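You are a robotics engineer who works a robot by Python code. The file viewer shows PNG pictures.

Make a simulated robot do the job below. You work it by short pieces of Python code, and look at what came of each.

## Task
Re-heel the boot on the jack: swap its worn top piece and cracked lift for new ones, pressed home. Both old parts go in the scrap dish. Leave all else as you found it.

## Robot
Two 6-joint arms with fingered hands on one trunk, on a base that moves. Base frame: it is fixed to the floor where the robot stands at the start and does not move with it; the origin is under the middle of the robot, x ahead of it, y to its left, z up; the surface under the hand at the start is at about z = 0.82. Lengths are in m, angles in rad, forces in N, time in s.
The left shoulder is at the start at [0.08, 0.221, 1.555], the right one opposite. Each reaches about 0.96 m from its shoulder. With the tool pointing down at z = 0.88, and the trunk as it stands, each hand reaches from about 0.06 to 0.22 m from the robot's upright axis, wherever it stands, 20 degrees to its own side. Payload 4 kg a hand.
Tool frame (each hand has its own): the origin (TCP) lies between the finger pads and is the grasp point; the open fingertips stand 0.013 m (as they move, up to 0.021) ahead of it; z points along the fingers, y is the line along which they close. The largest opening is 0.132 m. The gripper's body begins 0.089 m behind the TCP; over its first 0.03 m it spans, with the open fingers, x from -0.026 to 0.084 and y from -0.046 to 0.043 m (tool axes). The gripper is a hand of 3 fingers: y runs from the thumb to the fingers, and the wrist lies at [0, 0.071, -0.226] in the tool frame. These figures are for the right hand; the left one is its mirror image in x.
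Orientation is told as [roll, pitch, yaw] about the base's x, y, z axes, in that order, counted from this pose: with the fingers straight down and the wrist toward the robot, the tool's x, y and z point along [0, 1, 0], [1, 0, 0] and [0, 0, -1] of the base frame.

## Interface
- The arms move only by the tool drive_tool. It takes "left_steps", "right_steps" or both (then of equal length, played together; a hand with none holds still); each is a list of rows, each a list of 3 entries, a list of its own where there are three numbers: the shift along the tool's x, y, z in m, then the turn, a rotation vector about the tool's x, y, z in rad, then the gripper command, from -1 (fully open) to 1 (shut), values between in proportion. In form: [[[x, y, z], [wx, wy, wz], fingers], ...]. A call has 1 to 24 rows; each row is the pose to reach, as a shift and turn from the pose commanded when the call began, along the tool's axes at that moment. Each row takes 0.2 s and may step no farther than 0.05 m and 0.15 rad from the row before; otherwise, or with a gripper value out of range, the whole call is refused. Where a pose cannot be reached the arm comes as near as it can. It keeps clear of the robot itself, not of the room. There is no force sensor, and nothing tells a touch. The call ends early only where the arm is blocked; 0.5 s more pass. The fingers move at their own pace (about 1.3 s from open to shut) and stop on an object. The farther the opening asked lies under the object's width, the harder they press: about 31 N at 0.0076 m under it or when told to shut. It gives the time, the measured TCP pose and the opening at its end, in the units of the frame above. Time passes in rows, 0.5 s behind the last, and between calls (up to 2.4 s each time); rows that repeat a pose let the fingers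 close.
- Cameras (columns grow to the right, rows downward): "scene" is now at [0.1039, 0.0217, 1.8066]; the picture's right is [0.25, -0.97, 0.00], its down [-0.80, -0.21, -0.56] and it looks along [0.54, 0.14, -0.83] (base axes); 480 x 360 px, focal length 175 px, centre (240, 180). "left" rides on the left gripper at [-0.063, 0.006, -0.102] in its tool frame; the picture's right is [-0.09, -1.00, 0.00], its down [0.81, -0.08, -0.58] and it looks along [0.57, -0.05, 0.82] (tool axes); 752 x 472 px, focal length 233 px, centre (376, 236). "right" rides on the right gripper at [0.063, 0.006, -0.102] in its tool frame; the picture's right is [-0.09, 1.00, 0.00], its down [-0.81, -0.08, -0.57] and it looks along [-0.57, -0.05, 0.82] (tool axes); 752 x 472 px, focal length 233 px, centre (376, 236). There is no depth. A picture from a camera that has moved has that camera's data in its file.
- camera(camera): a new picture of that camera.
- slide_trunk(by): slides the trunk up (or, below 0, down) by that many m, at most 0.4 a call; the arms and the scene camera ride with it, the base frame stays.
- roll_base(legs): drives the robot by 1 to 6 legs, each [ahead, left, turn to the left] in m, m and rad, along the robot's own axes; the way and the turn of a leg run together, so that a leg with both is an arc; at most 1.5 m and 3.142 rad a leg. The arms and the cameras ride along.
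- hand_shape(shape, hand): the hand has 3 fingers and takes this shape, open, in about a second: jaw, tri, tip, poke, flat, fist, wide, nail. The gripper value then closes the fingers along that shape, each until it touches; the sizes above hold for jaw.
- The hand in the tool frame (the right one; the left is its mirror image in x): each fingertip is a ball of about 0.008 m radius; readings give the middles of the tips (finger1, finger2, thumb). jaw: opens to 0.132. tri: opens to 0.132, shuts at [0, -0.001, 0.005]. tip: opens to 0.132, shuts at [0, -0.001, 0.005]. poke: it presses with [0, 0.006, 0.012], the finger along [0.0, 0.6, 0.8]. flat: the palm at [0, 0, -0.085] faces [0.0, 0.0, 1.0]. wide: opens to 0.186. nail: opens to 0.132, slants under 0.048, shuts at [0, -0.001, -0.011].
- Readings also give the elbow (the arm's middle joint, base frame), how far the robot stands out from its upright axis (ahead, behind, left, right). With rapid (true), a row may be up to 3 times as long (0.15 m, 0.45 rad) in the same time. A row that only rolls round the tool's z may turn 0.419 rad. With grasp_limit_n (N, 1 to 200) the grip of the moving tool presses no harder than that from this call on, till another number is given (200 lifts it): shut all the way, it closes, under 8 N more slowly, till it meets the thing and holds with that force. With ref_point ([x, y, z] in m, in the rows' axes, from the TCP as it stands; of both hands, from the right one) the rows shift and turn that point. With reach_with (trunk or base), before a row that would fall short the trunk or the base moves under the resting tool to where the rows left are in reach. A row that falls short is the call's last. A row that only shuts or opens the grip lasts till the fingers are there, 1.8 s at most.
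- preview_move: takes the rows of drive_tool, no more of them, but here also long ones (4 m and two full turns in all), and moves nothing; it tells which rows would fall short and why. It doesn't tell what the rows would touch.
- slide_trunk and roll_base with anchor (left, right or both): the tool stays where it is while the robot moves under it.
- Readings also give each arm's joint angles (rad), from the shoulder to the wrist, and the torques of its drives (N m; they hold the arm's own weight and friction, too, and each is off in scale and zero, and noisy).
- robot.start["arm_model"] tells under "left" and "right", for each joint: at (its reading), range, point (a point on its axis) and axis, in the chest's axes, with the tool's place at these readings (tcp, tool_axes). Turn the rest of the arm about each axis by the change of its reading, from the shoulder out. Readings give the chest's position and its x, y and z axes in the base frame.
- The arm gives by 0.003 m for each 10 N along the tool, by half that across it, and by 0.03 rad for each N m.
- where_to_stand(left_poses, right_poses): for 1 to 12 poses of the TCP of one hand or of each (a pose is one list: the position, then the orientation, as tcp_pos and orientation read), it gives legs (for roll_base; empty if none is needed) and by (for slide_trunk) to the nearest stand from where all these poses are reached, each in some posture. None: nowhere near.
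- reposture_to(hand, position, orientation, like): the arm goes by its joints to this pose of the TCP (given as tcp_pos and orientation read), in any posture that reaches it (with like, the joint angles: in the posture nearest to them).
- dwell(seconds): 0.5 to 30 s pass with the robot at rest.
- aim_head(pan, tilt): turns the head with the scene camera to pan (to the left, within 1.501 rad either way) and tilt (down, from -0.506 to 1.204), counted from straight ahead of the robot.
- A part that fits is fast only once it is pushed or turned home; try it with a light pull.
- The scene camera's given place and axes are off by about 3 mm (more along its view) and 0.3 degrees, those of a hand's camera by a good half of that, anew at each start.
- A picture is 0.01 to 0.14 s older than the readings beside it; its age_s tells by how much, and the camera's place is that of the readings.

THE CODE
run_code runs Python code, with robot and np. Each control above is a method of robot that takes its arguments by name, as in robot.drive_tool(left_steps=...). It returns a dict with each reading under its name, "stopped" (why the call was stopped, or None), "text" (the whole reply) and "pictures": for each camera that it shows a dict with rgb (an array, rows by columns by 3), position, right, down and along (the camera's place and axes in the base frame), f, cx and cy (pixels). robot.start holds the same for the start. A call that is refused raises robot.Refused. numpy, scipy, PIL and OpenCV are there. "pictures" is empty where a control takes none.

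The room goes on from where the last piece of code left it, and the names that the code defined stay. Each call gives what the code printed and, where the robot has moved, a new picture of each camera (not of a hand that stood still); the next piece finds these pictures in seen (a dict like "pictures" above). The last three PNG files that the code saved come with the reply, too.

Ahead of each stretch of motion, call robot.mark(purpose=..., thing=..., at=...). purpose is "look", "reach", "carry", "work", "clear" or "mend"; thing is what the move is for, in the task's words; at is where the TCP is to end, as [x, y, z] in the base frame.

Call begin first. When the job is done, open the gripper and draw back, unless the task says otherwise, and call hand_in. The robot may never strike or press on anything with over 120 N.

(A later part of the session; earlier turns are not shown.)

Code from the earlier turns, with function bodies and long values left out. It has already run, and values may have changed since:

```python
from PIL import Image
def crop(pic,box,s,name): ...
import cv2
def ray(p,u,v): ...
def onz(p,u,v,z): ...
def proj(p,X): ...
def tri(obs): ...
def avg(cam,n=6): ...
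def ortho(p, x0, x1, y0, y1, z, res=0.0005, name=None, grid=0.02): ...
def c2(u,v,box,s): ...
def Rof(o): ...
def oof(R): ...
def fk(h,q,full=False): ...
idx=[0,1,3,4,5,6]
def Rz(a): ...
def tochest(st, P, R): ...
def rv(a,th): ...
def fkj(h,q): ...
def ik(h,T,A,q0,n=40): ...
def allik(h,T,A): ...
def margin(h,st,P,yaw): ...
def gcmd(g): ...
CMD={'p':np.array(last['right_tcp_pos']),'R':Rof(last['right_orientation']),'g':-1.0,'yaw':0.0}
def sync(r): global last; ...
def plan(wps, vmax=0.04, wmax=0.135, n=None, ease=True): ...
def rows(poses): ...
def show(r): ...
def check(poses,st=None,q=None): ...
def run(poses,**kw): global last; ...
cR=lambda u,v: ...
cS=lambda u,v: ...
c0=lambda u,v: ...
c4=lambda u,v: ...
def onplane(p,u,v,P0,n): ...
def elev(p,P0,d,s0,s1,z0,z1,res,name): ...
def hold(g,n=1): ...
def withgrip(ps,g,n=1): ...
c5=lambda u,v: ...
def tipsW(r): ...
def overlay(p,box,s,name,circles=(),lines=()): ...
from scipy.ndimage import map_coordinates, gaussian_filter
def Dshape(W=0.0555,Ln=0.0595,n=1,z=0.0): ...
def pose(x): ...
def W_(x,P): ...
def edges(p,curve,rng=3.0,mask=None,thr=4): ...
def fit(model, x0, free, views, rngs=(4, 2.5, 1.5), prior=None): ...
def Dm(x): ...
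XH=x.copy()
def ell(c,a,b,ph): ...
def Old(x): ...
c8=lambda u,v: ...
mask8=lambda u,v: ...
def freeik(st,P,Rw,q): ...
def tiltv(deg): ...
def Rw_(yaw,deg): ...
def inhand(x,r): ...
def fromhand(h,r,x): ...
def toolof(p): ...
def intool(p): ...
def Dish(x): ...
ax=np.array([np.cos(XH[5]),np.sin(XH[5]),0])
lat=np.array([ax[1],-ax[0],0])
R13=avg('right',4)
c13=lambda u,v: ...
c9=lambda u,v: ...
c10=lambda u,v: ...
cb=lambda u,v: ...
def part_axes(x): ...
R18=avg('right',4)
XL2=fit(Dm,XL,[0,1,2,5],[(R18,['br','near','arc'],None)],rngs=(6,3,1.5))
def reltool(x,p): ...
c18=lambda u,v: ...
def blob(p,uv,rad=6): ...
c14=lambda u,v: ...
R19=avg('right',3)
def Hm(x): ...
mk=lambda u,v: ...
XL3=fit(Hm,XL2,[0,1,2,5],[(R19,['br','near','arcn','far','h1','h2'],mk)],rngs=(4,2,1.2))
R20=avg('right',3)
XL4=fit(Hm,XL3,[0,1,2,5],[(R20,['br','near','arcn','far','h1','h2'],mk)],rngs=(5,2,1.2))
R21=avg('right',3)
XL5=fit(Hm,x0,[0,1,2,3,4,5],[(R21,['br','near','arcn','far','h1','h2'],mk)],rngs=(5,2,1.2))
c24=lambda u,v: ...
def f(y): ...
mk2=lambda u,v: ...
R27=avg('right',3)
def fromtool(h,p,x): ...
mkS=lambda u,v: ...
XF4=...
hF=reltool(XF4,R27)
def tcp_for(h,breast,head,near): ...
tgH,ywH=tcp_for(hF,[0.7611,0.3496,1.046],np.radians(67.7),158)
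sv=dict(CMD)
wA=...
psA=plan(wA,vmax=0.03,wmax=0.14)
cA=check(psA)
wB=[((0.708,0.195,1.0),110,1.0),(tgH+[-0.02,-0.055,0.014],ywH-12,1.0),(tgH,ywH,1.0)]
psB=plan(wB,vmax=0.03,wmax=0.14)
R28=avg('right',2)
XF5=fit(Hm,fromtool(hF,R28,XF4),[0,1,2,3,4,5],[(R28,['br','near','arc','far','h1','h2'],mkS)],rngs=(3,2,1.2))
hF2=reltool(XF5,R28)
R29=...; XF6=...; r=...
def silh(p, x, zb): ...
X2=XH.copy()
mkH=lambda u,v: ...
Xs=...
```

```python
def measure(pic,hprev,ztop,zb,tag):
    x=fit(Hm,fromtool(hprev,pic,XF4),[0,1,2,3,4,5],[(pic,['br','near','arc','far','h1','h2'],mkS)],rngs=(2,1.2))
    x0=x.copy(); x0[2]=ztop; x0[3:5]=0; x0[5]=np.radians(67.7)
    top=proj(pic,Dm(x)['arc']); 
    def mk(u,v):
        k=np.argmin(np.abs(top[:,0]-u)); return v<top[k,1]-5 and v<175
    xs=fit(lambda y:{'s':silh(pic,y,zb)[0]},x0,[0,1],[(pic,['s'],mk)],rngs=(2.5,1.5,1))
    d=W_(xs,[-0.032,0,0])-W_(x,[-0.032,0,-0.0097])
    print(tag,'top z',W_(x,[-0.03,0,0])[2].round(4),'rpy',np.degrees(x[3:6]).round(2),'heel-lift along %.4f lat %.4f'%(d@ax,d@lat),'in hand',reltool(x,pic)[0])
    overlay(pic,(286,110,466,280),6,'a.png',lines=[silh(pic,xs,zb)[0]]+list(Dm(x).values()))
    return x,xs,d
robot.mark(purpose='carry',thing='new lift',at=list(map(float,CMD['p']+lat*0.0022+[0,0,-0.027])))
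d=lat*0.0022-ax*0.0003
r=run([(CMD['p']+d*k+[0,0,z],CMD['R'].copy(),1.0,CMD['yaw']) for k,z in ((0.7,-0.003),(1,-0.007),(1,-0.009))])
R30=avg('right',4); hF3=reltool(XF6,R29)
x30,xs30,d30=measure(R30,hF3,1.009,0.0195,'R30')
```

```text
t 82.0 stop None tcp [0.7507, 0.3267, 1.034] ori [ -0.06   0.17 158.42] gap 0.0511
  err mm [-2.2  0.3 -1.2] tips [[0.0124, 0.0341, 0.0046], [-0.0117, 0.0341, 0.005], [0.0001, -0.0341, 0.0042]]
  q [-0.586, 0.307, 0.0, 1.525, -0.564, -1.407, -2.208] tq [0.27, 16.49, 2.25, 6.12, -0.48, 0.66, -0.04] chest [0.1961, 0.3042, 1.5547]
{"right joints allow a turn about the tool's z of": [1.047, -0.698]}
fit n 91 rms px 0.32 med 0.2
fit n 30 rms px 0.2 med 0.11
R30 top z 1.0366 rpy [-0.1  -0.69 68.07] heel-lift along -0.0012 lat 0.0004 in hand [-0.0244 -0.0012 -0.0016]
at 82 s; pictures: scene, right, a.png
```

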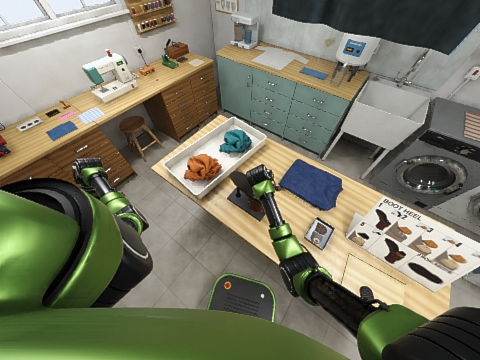

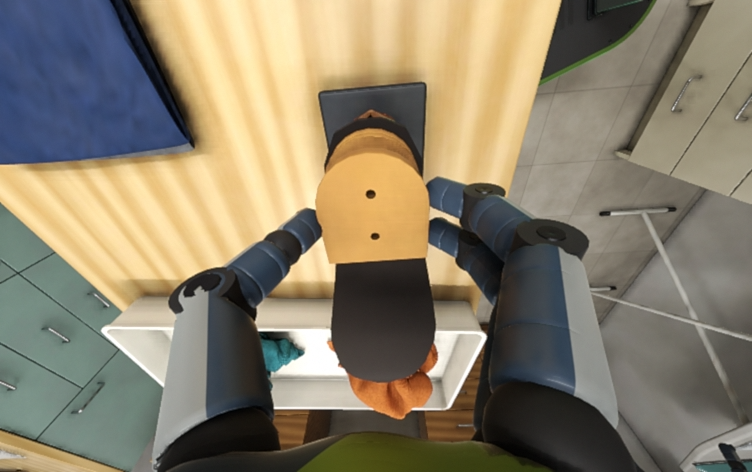

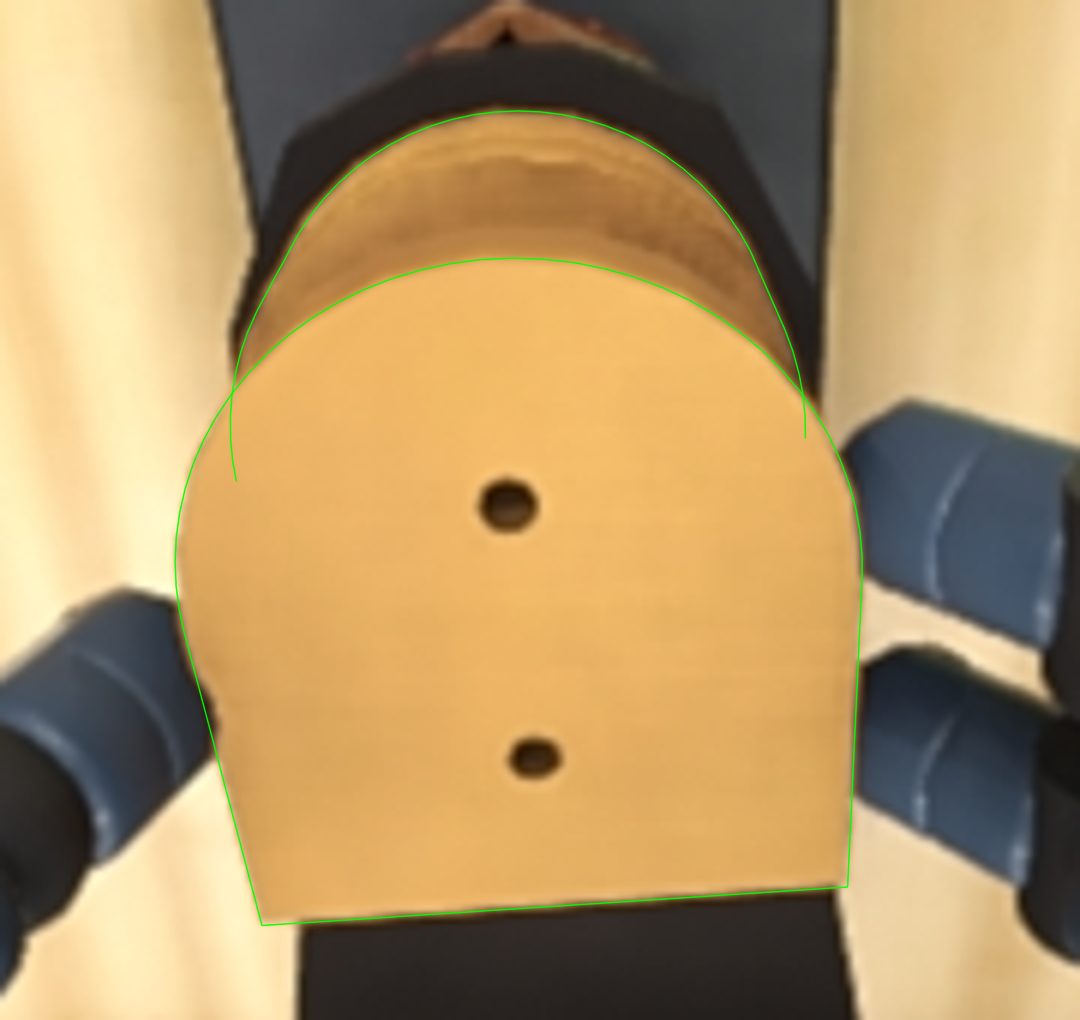

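```python
d=lat*0.0004-ax*0.0011
r=run([(CMD['p']+d*k+[0,0,z],CMD['R'].copy(),1.0,CMD['yaw']) for k,z in ((1,-0.001),(1,-0.003),(1,-0.0055),(1,-0.008))])
R31=avg('right',4)
x31,xs31,d31=measure(R31,reltool(x30,R30),1.009,0.0195,'R31')
```

```text
t 83.2 stop None tcp [0.7508, 0.3259, 1.0244] ori [ -0.06   0.06 158.31] gap 0.0511
  err mm [-2.1  0.6 -2.8] tips [[0.0124, 0.0341, 0.0046], [-0.0117, 0.0341, 0.005], [0.0001, -0.0341, 0.0042]]
  q [-0.585, 0.304, 0.0, 1.504, -0.565, -1.388, -2.196] tq [-0.31, 15.76, 2.18, 6.01, -0.76, 0.75, -0.09] chest [0.1959, 0.3043, 1.5547]
{"right joints allow a turn about the tool's z of": [1.047, -0.698]}
fit n 89 rms px 0.29 med 0.2
fit n 26 rms px 0.2 med 0.15
R31 top z 1.027 rpy [-0.04  0.01 67.86] heel-lift along -0.0004 lat 0.0001 in hand [-0.0245 -0.0011 -0.0014]
at 83 s; pictures: scene, right, a.png
```

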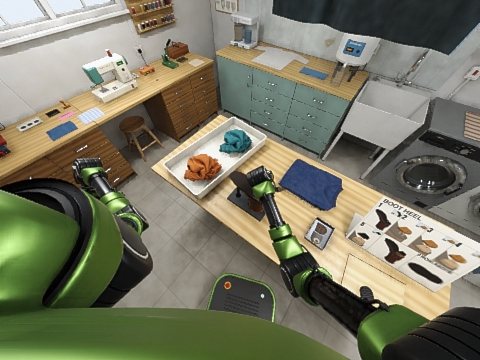

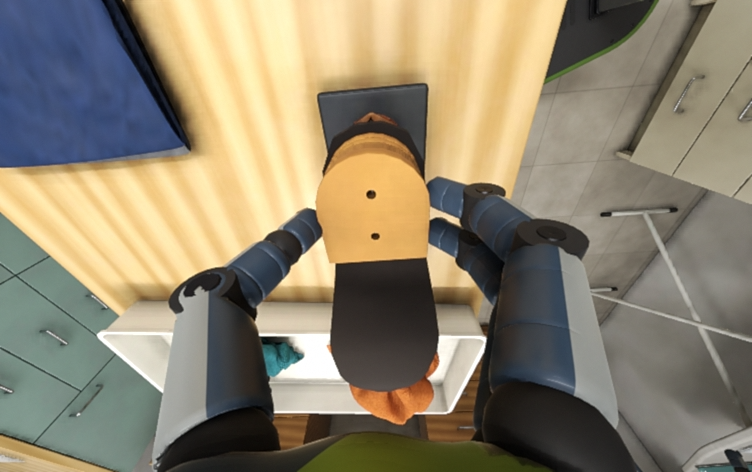

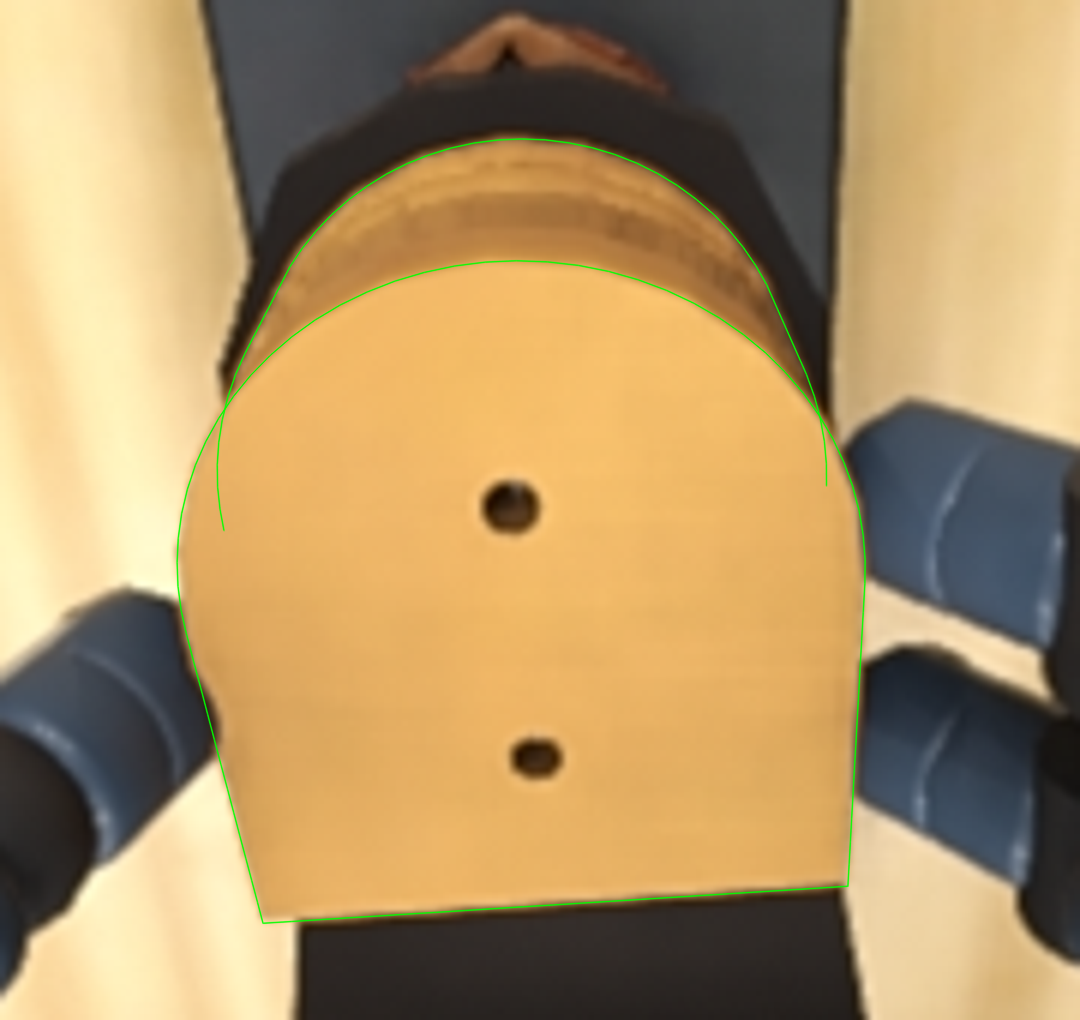

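```python
robot.mark(purpose='work',thing='new lift',at=list(map(float,CMD['p']+[0,0,-0.009])))
r=run([(CMD['p']+[0,0,z],CMD['R'].copy(),1.0,CMD['yaw']) for z in (-0.003,-0.006,-0.009)])
R32=avg('right',4)
x32,xs32,d32=measure(R32,reltool(x31,R31),1.009,0.0195,'R32')
crop(R32,(306,120,446,260),8,'b.png')
```

```text
t 84.2 stop None tcp [0.7508, 0.3259, 1.0167] ori [ -0.06   0.06 158.42] gap 0.0511
  err mm [-2.1  0.6 -1.5] tips [[0.0124, 0.0341, 0.0046], [-0.0117, 0.0341, 0.005], [0.0001, -0.0341, 0.0042]]
  q [-0.585, 0.302, 0.0, 1.485, -0.567, -1.368, -2.185] tq [-0.12, 15.83, 2.71, 6.55, -0.74, 0.9, -0.05] chest [0.1957, 0.3043, 1.5547]
{"right joints allow a turn about the tool's z of": [1.222, -0.698]}
fit n 83 rms px 0.44 med 0.26
fit n 26 rms px 0.22 med 0.1
R32 top z 1.0199 rpy [-0.18  0.03 68.02] heel-lift along -0.0004 lat 0.0001 in hand [-0.0245 -0.001  -0.0013]
at 84 s; pictures: scene, right, a.png, b.png
```

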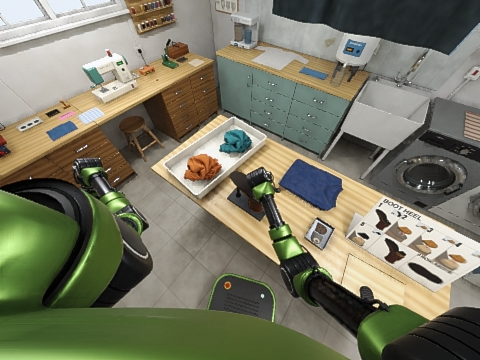

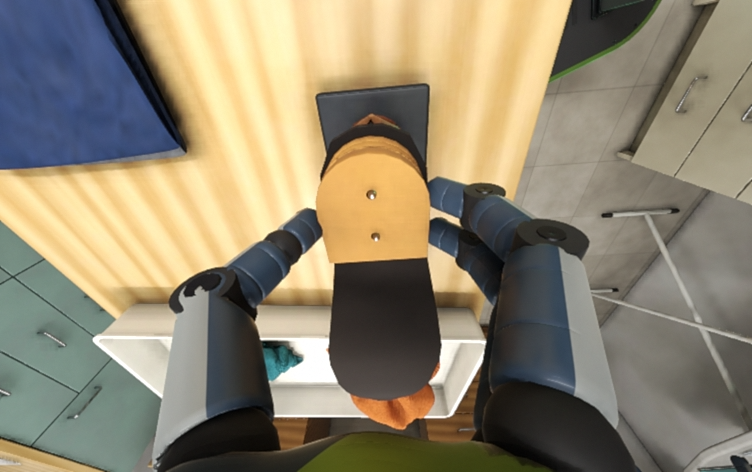

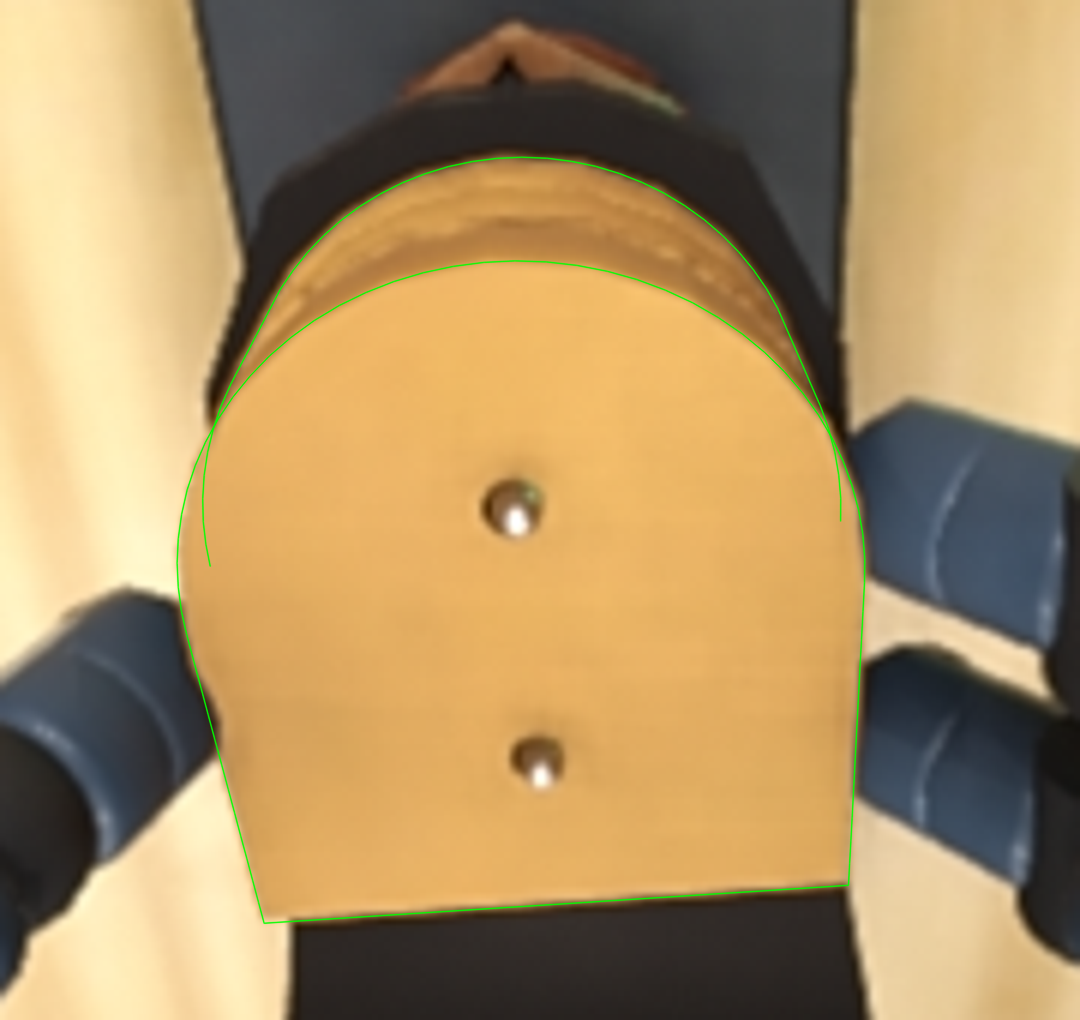

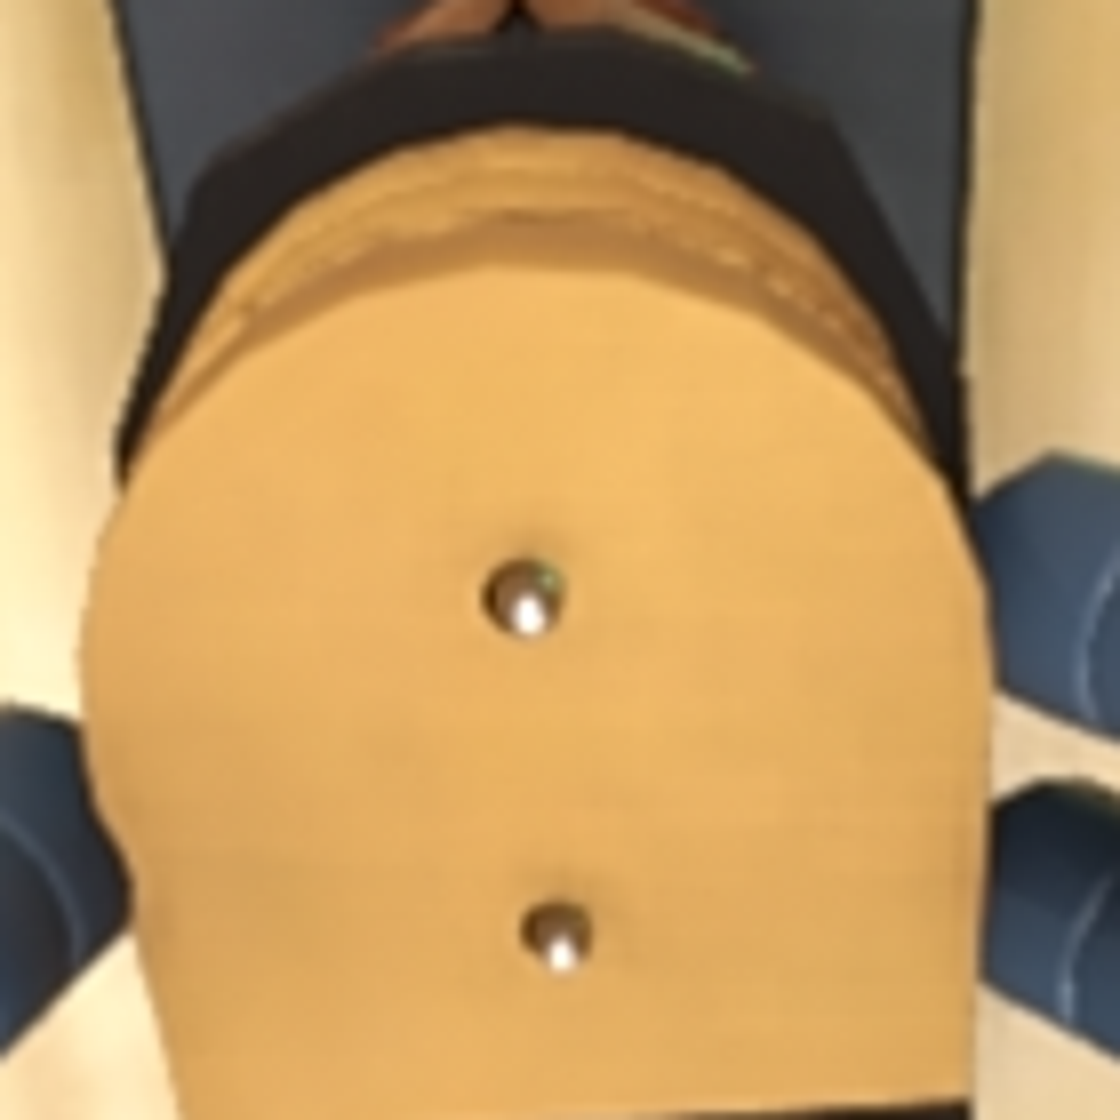

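```python
pc=CMD['p']-ax*0.0045; z0=CMD['p'][2]; Rc=CMD['R'].copy(); yc=CMD['yaw']
def P_(z,g,p=None): 
    q=(pc if p is None else p).copy(); q[2]=z; return (q,Rc,gcmd(g),yc)
robot.mark(purpose='work',thing='new lift',at=[float(pc[0]),float(pc[1]),1.028])
ps=hold(gcmd(0.064))+[P_(z0+0.010,0.064,CMD['p']),P_(1.041,0.062),P_(1.042,0.04),P_(1.040,0.021),P_(1.036,0.021)]
r=run(ps,grasp_limit_n=200)
R33=avg('right',2); tq0=np.array(r['right_joint torques'])
x33=fit(Hm,x32,[0,1,2],[(R33,['arc','br'],lambda u,v:v<175 or v>235)],rngs=(3,1.5,1)); print(x33, [(t-pose(x33)[0])@pose(x33)[1] for t in tipsW(r)])
overlay(R33,(286,110,466,280),6,'a.png',lines=list(Dm(x33).values()))
```

```text
t 87.7 stop None tcp [0.7488, 0.3213, 1.0352] ori [ -0.06   0.06 158.42] gap 0.0215
  err mm [-2.4  0.2 -0.8] tips [[0.0124, 0.0154, 0.0037], [-0.0121, 0.0171, 0.004], [0.0001, -0.0149, 0.0024]]
  q [-0.579, 0.297, 0.0, 1.545, -0.56, -1.41, -2.218] tq [-0.64, 14.92, 2.24, 6.46, -0.48, 0.5, -0.04] chest [0.1961, 0.3042, 1.5547]
{"right joints allow a turn about the tool's z of": [1.047, -0.698]}
fit n 33 rms px 0.27 med 0.14
[ 0.762   0.3479  1.0189 -0.0031  0.0005  1.1872  0.0557  0.06  ] [array([-0.0421,  0.0176,  0.0126]), array([-0.0176,  0.0194,  0.0124]), array([-0.0296, -0.0127,  0.0139])]
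at 88 s; pictures: scene, right, a.png
```

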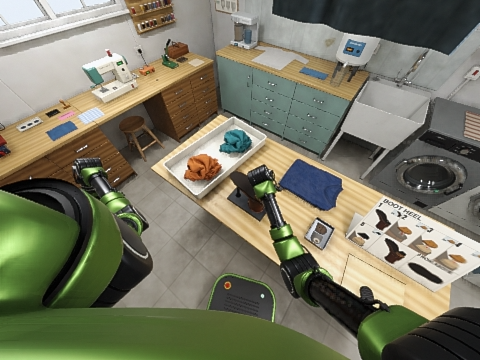

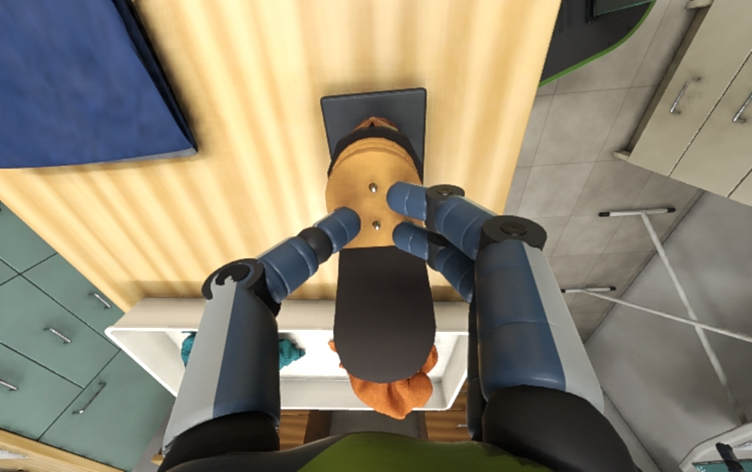

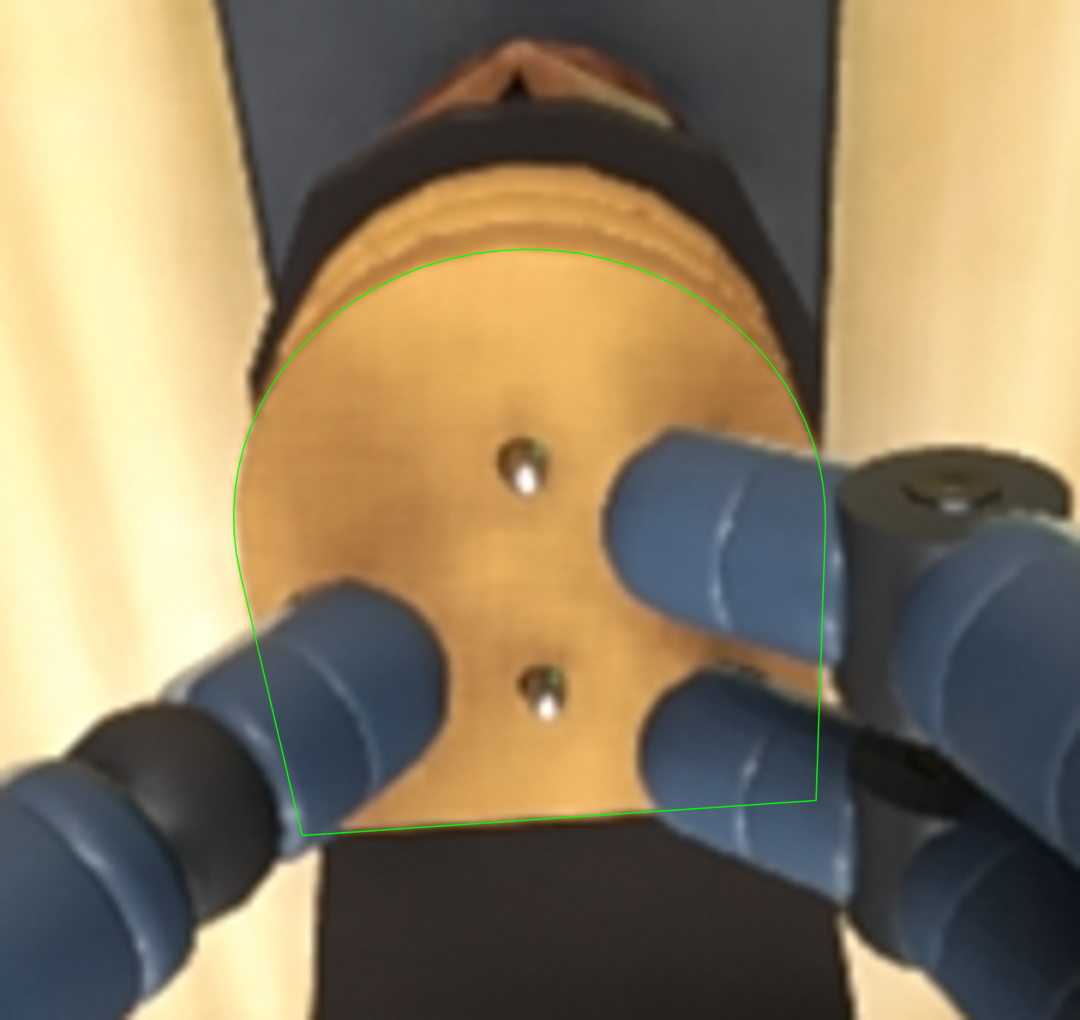

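```python
def force(r,tq0):
    T,A,J,_=fkj('right',np.array(r['right_joint angles'])); d=(np.array(r['right_joint torques'])-tq0)[idx]
    Jv=J[:3].T; return np.linalg.lstsq(Jv,-d,rcond=None)[0].round(1), (-d[1:3]/Jv[1:3,2]).round(1)
ps=[P_(z,0.021) for z in (1.032,1.028,1.024,1.021)]
r=run(ps); print(force(r,tq0))
R34=avg('right',2)
x34=fit(Hm,x33,[0,1,2],[(R34,['arc','br'],lambda u,v:v<175 or v>235)],rngs=(3,1.5,1)); print(x34)
overlay(R34,(286,110,466,280),6,'a.png',lines=list(Dm(x34).values()))
```

```text
t 88.8 stop None tcp [0.7486, 0.3227, 1.0302] ori [ -0.34   0.57 158.37] gap 0.0216
  err mm [-2.6  1.6  9.2] tips [[0.0128, 0.0185, 0.0052], [-0.0117, 0.0195, 0.005], [-0.0003, -0.0189, 0.004]]
  q [-0.579, 0.297, 0.0, 1.524, -0.564, -1.388, -2.204] tq [-0.46, 6.22, 2.53, -1.65, 0.77, 0.23, 0.21] chest [0.1932, 0.3033, 1.5554]
{"right joints allow a turn about the tool's z of": [1.047, -0.698]}
(array([-5.1, -2.3, 22.5]), array([16.3, 21.1]))
fit n 39 rms px 0.26 med 0.13
[ 0.7622  0.3484  1.0188 -0.0031  0.0005  1.1872  0.0557  0.06  ]
at 89 s; pictures: scene, right, a.png
```

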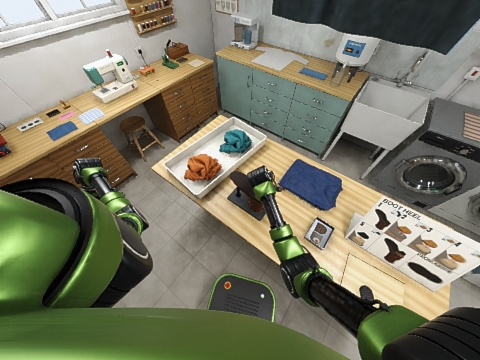

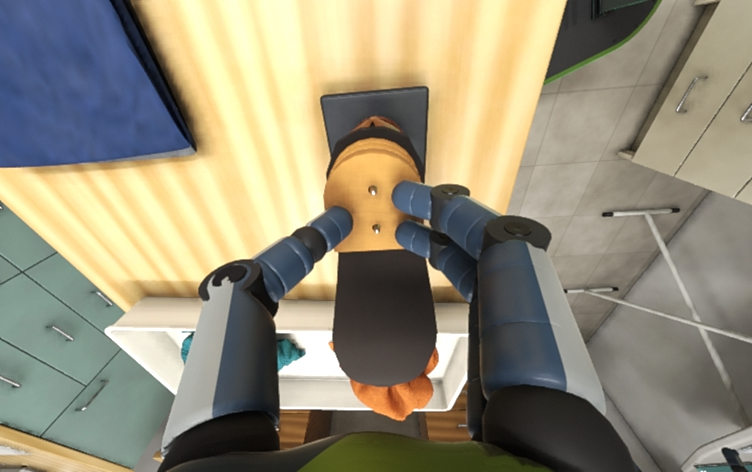

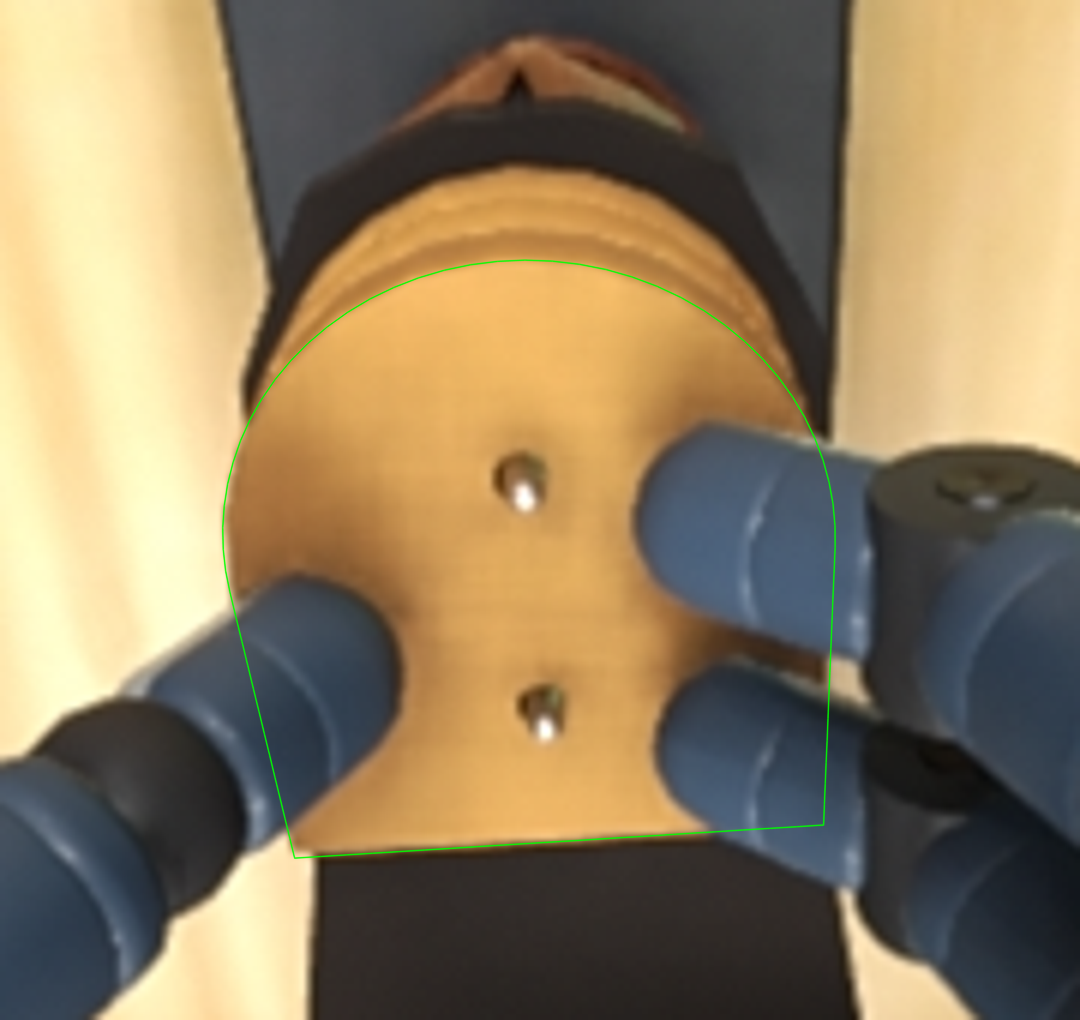

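```python
r=run([P_(z,0.021) for z in (1.017,1.014)]); print(force(r,tq0))
R35=avg('right',2)
x35=fit(Hm,x34,[0,1,2],[(R35,['arc','br'],lambda u,v:v<175 or v>235)],rngs=(3,1.5,1)); print(x35)
pg=pc+ax*0.006
robot.mark(purpose='work',thing='new lift',at=[float(pg[0]),float(pg[1]),1.026])
ps=[P_(1.028,0.021),P_(1.040,0.024),P_(1.040,0.045,pg),P_(1.039,0.068,pg),P_(1.034,0.068,pg),P_(1.026,0.068,pg),P_(1.0205,0.068,pg)]
r=run(withgrip(ps,1.0),grasp_limit_n=2)
R36=avg('right',2)
x36=fit(Hm,x35,[0,1,2],[(R36,['arc','br','near','far'],mkS)],rngs=(3,1.5,1)); print(x36,reltool(x36,R36)[0])
overlay(R36,(286,110,466,280),6,'a.png',lines=list(Dm(x36).values()))
```

```text
t 89.7 stop None tcp [0.7488, 0.3227, 1.0297] ori [ -0.34   0.69 158.37] gap 0.0238
  err mm [-2.4  1.6 15.7] tips [[0.0119, 0.0177, 0.0037], [-0.0117, 0.0195, 0.005], [-0.0003, -0.0189, 0.004]]
  q [-0.579, 0.302, 0.0, 1.511, -0.565, -1.382, -2.203] tq [-0.96, 0.0, 2.25, -5.92, 1.83, 0.54, 0.52] chest [0.191, 0.3038, 1.5551]
{"right joints allow a turn about the tool's z of": [1.222, -0.698]}
(array([-6.6, -4.2, 35.7]), array([27.9, 32.1]))
fit n 38 rms px 0.25 med 0.1
[ 0.7615  0.3475  1.0175 -0.0031  0.0005  1.1872  0.0557  0.06  ]
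t 93.1 stop None tcp [0.7509, 0.3266, 1.0202] ori [ -0.06   0.17 158.42] gap 0.0534
  err mm [-2.6 -0.1 -0.3] tips [[0.0122, 0.0346, 0.0047], [-0.0122, 0.0346, 0.0056], [-0.0007, -0.0356, 0.0041]]
  q [-0.586, 0.304, 0.0, 1.485, -0.567, -1.372, -2.185] tq [0.0, 16.15, 2.38, 6.47, -0.57, 0.59, -0.07] chest [0.1966, 0.3047, 1.5551]
{"right joints allow a turn about the tool's z of": [1.222, -0.698]}
fit n 34 rms px 0.4 med 0.36
[ 0.7609  0.3476  1.0176 -0.0031  0.0005  1.1872  0.0557  0.06  ] [-0.0213 -0.0009  0.0026]
at 93 s; pictures: scene, right, a.png
```

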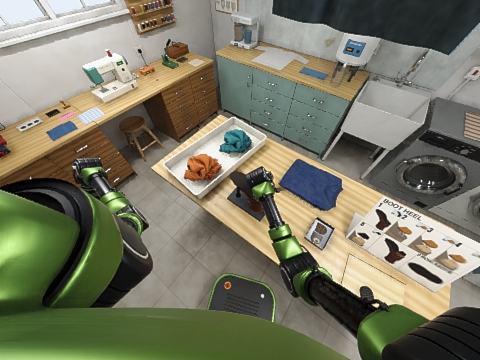

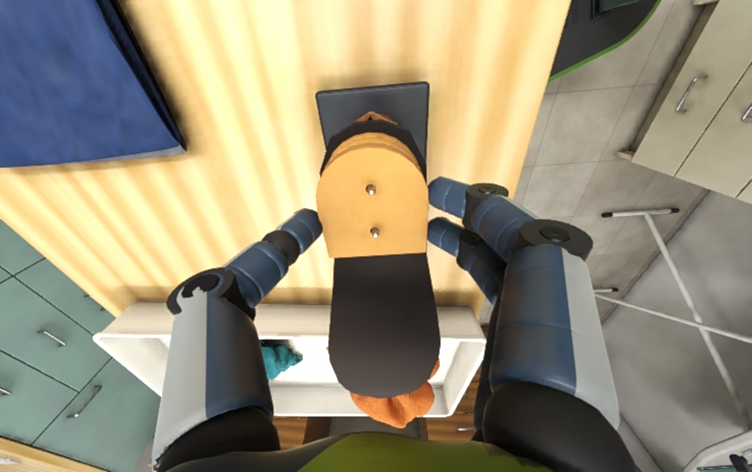

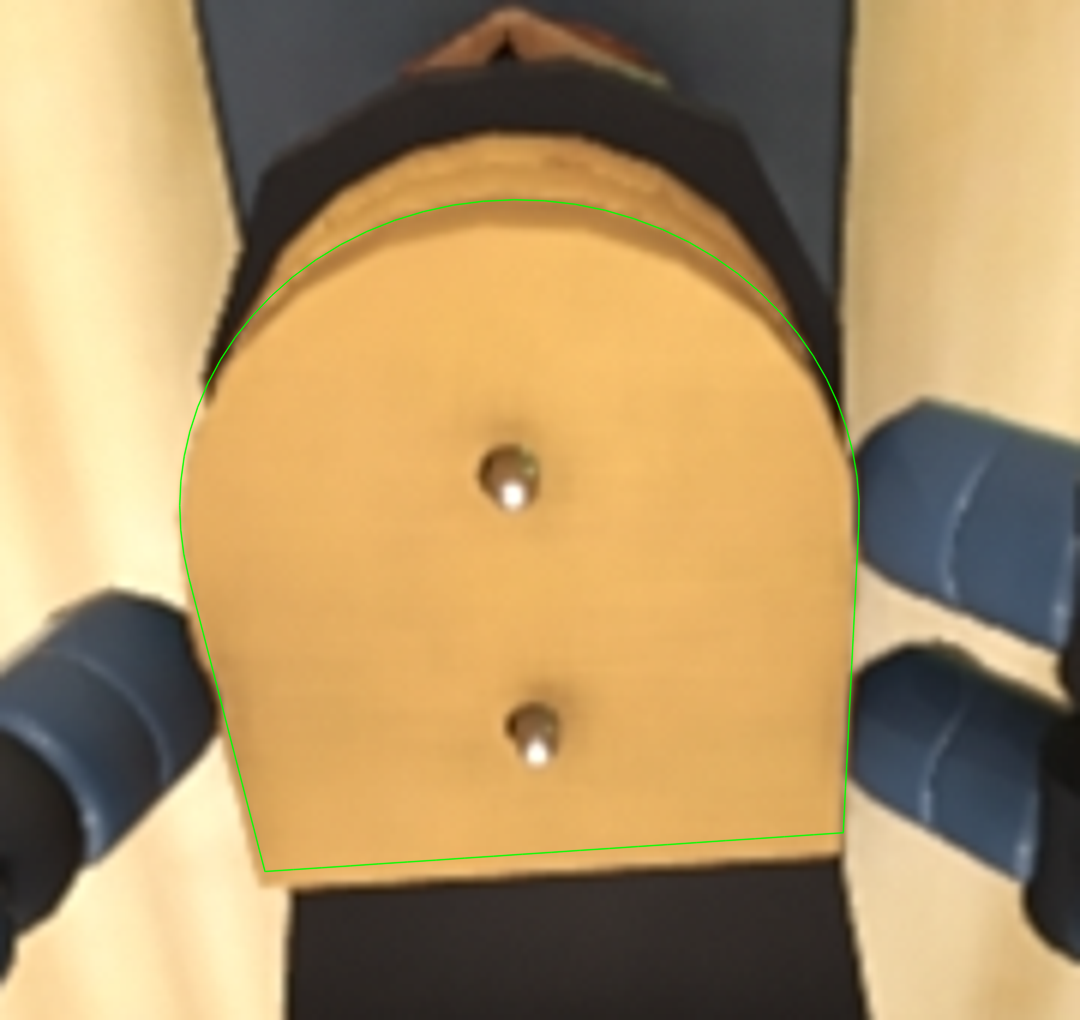

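```python
tq0=np.array(r['right_joint torques'])
q=CMD['p'].copy()
r=run([(q+[0,0,z],Rc,1.0,yc) for z in (0.002,0.004,0.006)]); print(force(r,tq0))
R37=avg('right',2); print(toolof(R36)[0],toolof(R37)[0])
a=Image.fromarray(R36['rgb']).crop((296,115,456,275)).resize((640,640),Image.BICUBIC); b=Image.fromarray(R37['rgb']).crop((296,115,456,275)).resize((640,640),Image.BICUBIC)
im=Image.new('RGB',(1280,640)); im.paste(a,(0,0)); im.paste(b,(640,0)); im.save('a.png')
```

```text
t 94.2 stop None tcp [0.7499, 0.3271, 1.0246] ori [ -0.06   0.17 158.42] gap 0.0531
  err mm [-3.6  0.4 -1.9] tips [[0.0124, 0.0358, 0.0051], [-0.0122, 0.0346, 0.0056], [-0.0007, -0.0356, 0.0041]]
  q [-0.586, 0.305, 0.0, 1.503, -0.565, -1.386, -2.194] tq [-0.38, 15.35, 2.54, 6.76, -0.48, 0.43, -0.12] chest [0.1968, 0.3048, 1.5551]
{"right joints allow a turn about the tool's z of": [1.047, -0.698]}
(array([ 2.3,  0.4, -1.1]), array([ 1.5, -0.8]))
[0.7522 0.3281 1.0201] [0.7534 0.3271 1.0256]
at 94 s; pictures: scene, right, a.png
```

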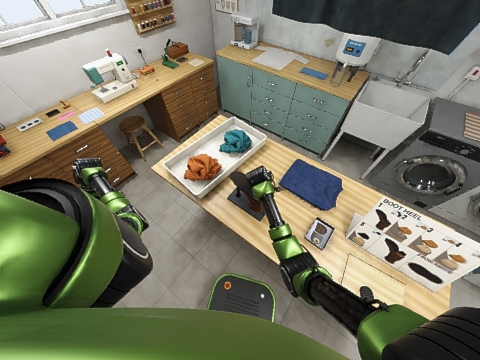

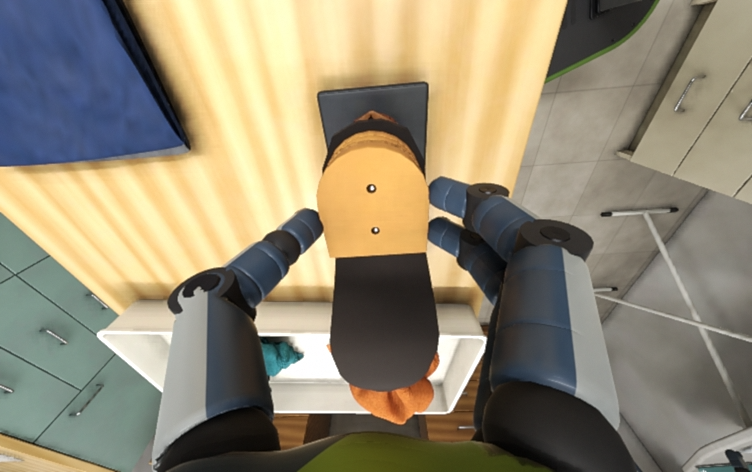

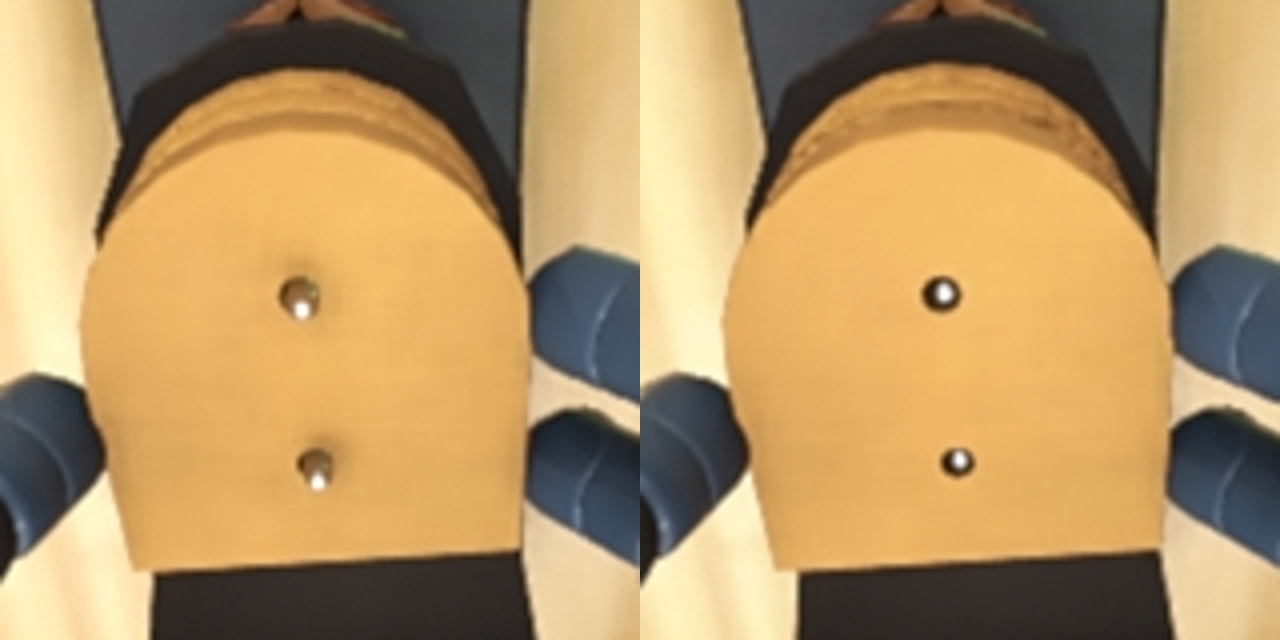

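```python
def rect(p,x,res=0.0002):
    s=np.arange(0.002,-0.062,-res); t=np.arange(0.030,-0.030,-res); S,T=np.meshgrid(s,t,indexing='ij')
    uv=proj(p,W_(x,np.stack([S,T,0*S],-1))).astype(np.float32)
    im=cv2.remap(p['rgb'].astype(np.float32),uv[...,0]-.5,uv[...,1]-.5,cv2.INTER_CUBIC)
    m=((S<-0.002)&(S>-0.032)&(np.abs(T)<0.0255))|((S<=-0.032)&(np.hypot(S+0.032,T)<0.0255))
    m&=(np.hypot(S+0.0169,T)>0.0045)&(np.hypot(S+0.0411,T)>0.0045)
    return im,m
def hp(p,x):
    im,m=rect(p,x); g=np.log(im[...,:2].mean(-1)); w=m.astype(float)
    lo=gaussian_filter(g*w,14)/np.maximum(gaussian_filter(w,14),1e-3); return gaussian_filter((g-lo)*w,1.5),m
def avgf(cam,n):
    ps=[robot.camera(camera=cam)['pictures'][cam] for i in range(n)]
    p=dict(ps[-1]); p['rgb']=np.mean([q['rgb'].astype(float) for q in ps],0); return p
R38=avgf('right',16)
x37=fit(Hm,fromtool((np.array([-0.0228,-0.0009,0.001]),reltool(x31,R31)[1]),R38,x31),[0,1,2,5],[(R38,['br','near','arc','far','h1','h2'],mkS)],rngs=(2.5,1.5,1)); print(x37,reltool(x37,R38)[0])
sets=[(R18,XL2),(R19,XL3),(R20,XL4),(R21,XL5),(R27,XF4),(R29,XF6),(R31,x31),(R38,x37)]
H=[hp(*s) for s in sets]
Image.fromarray(np.vstack([np.hstack([np.clip(128+h*8000,0,255) for h,m in H[i:i+4]]) for i in (0,4)]).astype(np.uint8)).save('a.png')
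Image.fromarray(np.vstack([np.hstack([np.clip(rect(*s)[0],0,255) for s in sets[i:i+4]]) for i in (0,4)]).astype(np.uint8)).save('b.png')
```

```text
fit n 79 rms px 0.3 med 0.2
[ 0.7627  0.3479  1.0243 -0.0017 -0.0008  1.1829  0.0557  0.06  ] [-0.0228 -0.001   0.0013]
at 94 s; pictures: a.png, b.png
```

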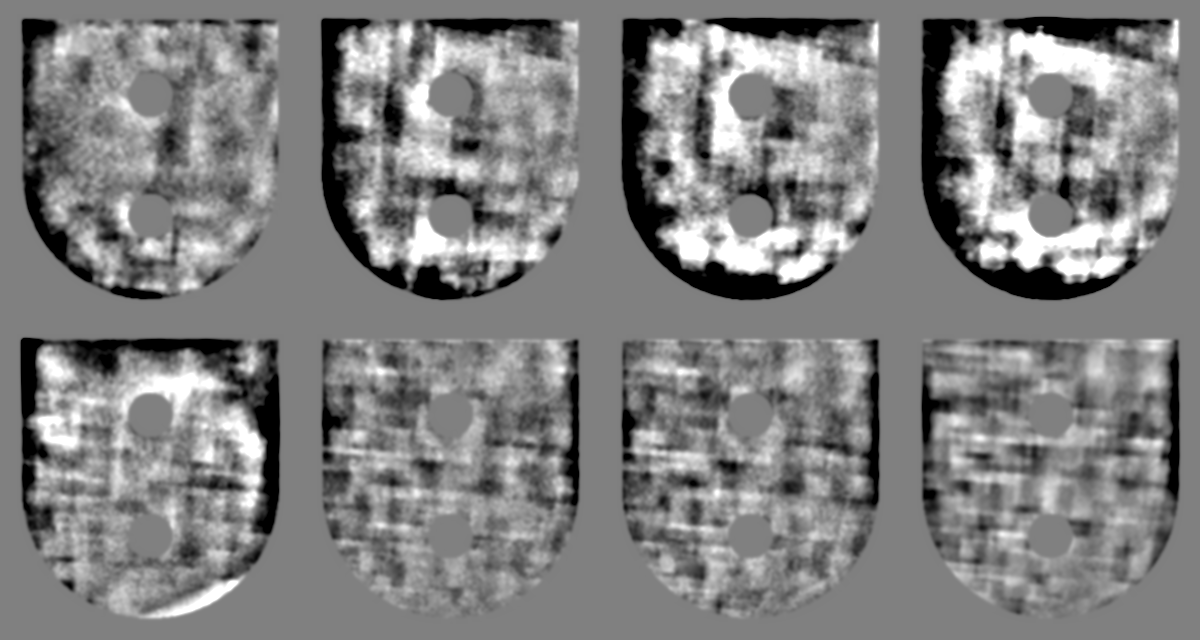

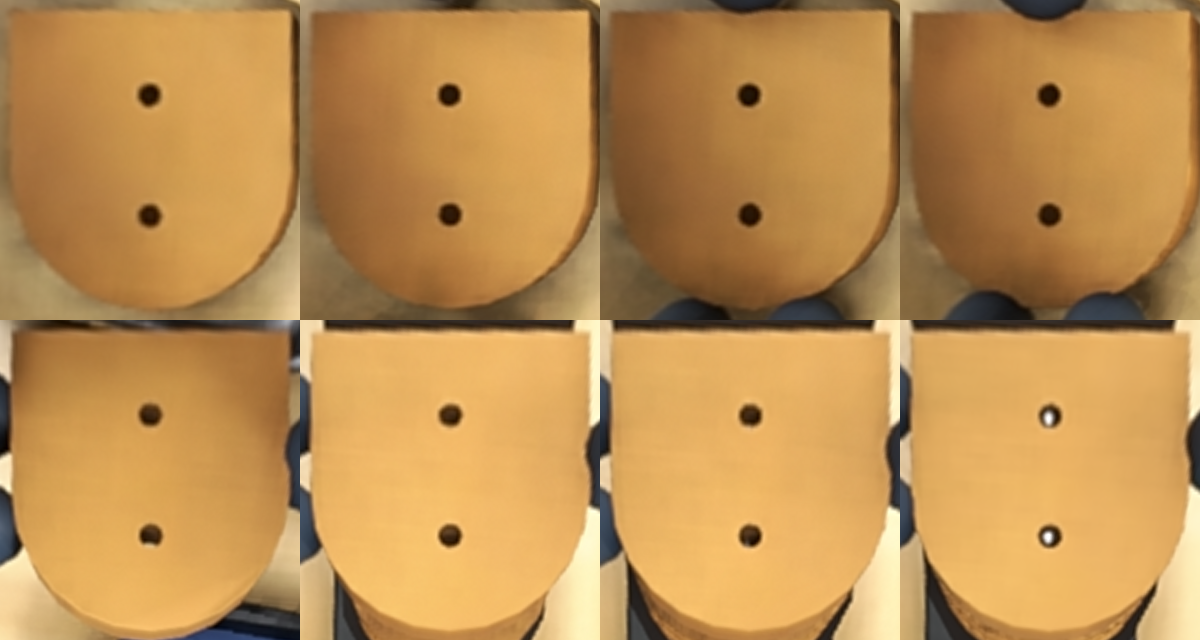

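```python
robot.mark(purpose='mend',thing='new lift',at=[float(pg[0]),float(pg[1]),1.010])
ps=[(q+[0,0,z],Rc,1.0,yc) for z in (0.002,-0.001)]
ps=withgrip(ps,gcmd(0.066))+[P_(1.014,0.066,pg),P_(1.0098,0.066,pg)]
r=run(withgrip(ps,1.0),grasp_limit_n=2)
R39=avg('right',2); tq0=np.array(r['right_joint torques'])
q2=CMD['p'].copy()
r=run([(q2+[0,0,z],Rc,1.0,yc) for z in (0.002,0.004,0.0055)]); print(force(r,tq0))
R40=avg('right',2); print(toolof(R39)[0],toolof(R40)[0])
def side(pa,pb,box,s,name):
    w,h=int((box[2]-box[0])*s),int((box[3]-box[1])*s); im=Image.new('RGB',(2*w,h))
    for i,p in enumerate((pa,pb)): im.paste(Image.fromarray(np.asarray(p['rgb']).round().astype(np.uint8)).crop(box).resize((w,h),Image.BICUBIC),(i*w,0))
    im.save(name)
side(R39,R40,(296,115,456,285),4,'a.png')
```

```text
t 97.3 stop None tcp [0.752, 0.3272, 1.0096] ori [ -0.06   0.17 158.42] gap 0.0535
  err mm [-1.5  0.5 -0.2] tips [[0.0109, 0.0348, 0.0057], [-0.0123, 0.0353, 0.0047], [-0.0007, -0.0356, 0.0041]]
  q [-0.586, 0.302, 0.0, 1.457, -0.571, -1.346, -2.169] tq [-0.09, 15.91, 2.5, 6.7, -0.66, 0.63, -0.03] chest [0.1968, 0.3048, 1.555]
{"right joints allow a turn about the tool's z of": [1.222, -0.698]}
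t 98.3 stop None tcp [0.7511, 0.3277, 1.0136] ori [ -0.06   0.29 158.42] gap 0.0537
  err mm [-2.4  1.  -1.7] tips [[0.0109, 0.0348, 0.0057], [-0.0123, 0.0353, 0.0047], [-0.0007, -0.0356, 0.0041]]
  q [-0.586, 0.302, 0.0, 1.473, -0.569, -1.358, -2.176] tq [-0.17, 15.84, 2.48, 6.6, -0.42, 0.44, -0.1] chest [0.1968, 0.3046, 1.5551]
{"right joints allow a turn about the tool's z of": [1.222, -0.698]}
(array([ 0.5, -0. , -0.1]), array([0.1, 0.3]))
[0.7531 0.3269 1.0091] [0.7541 0.3258 1.0153]
at 98 s; pictures: scene, right, a.png
```

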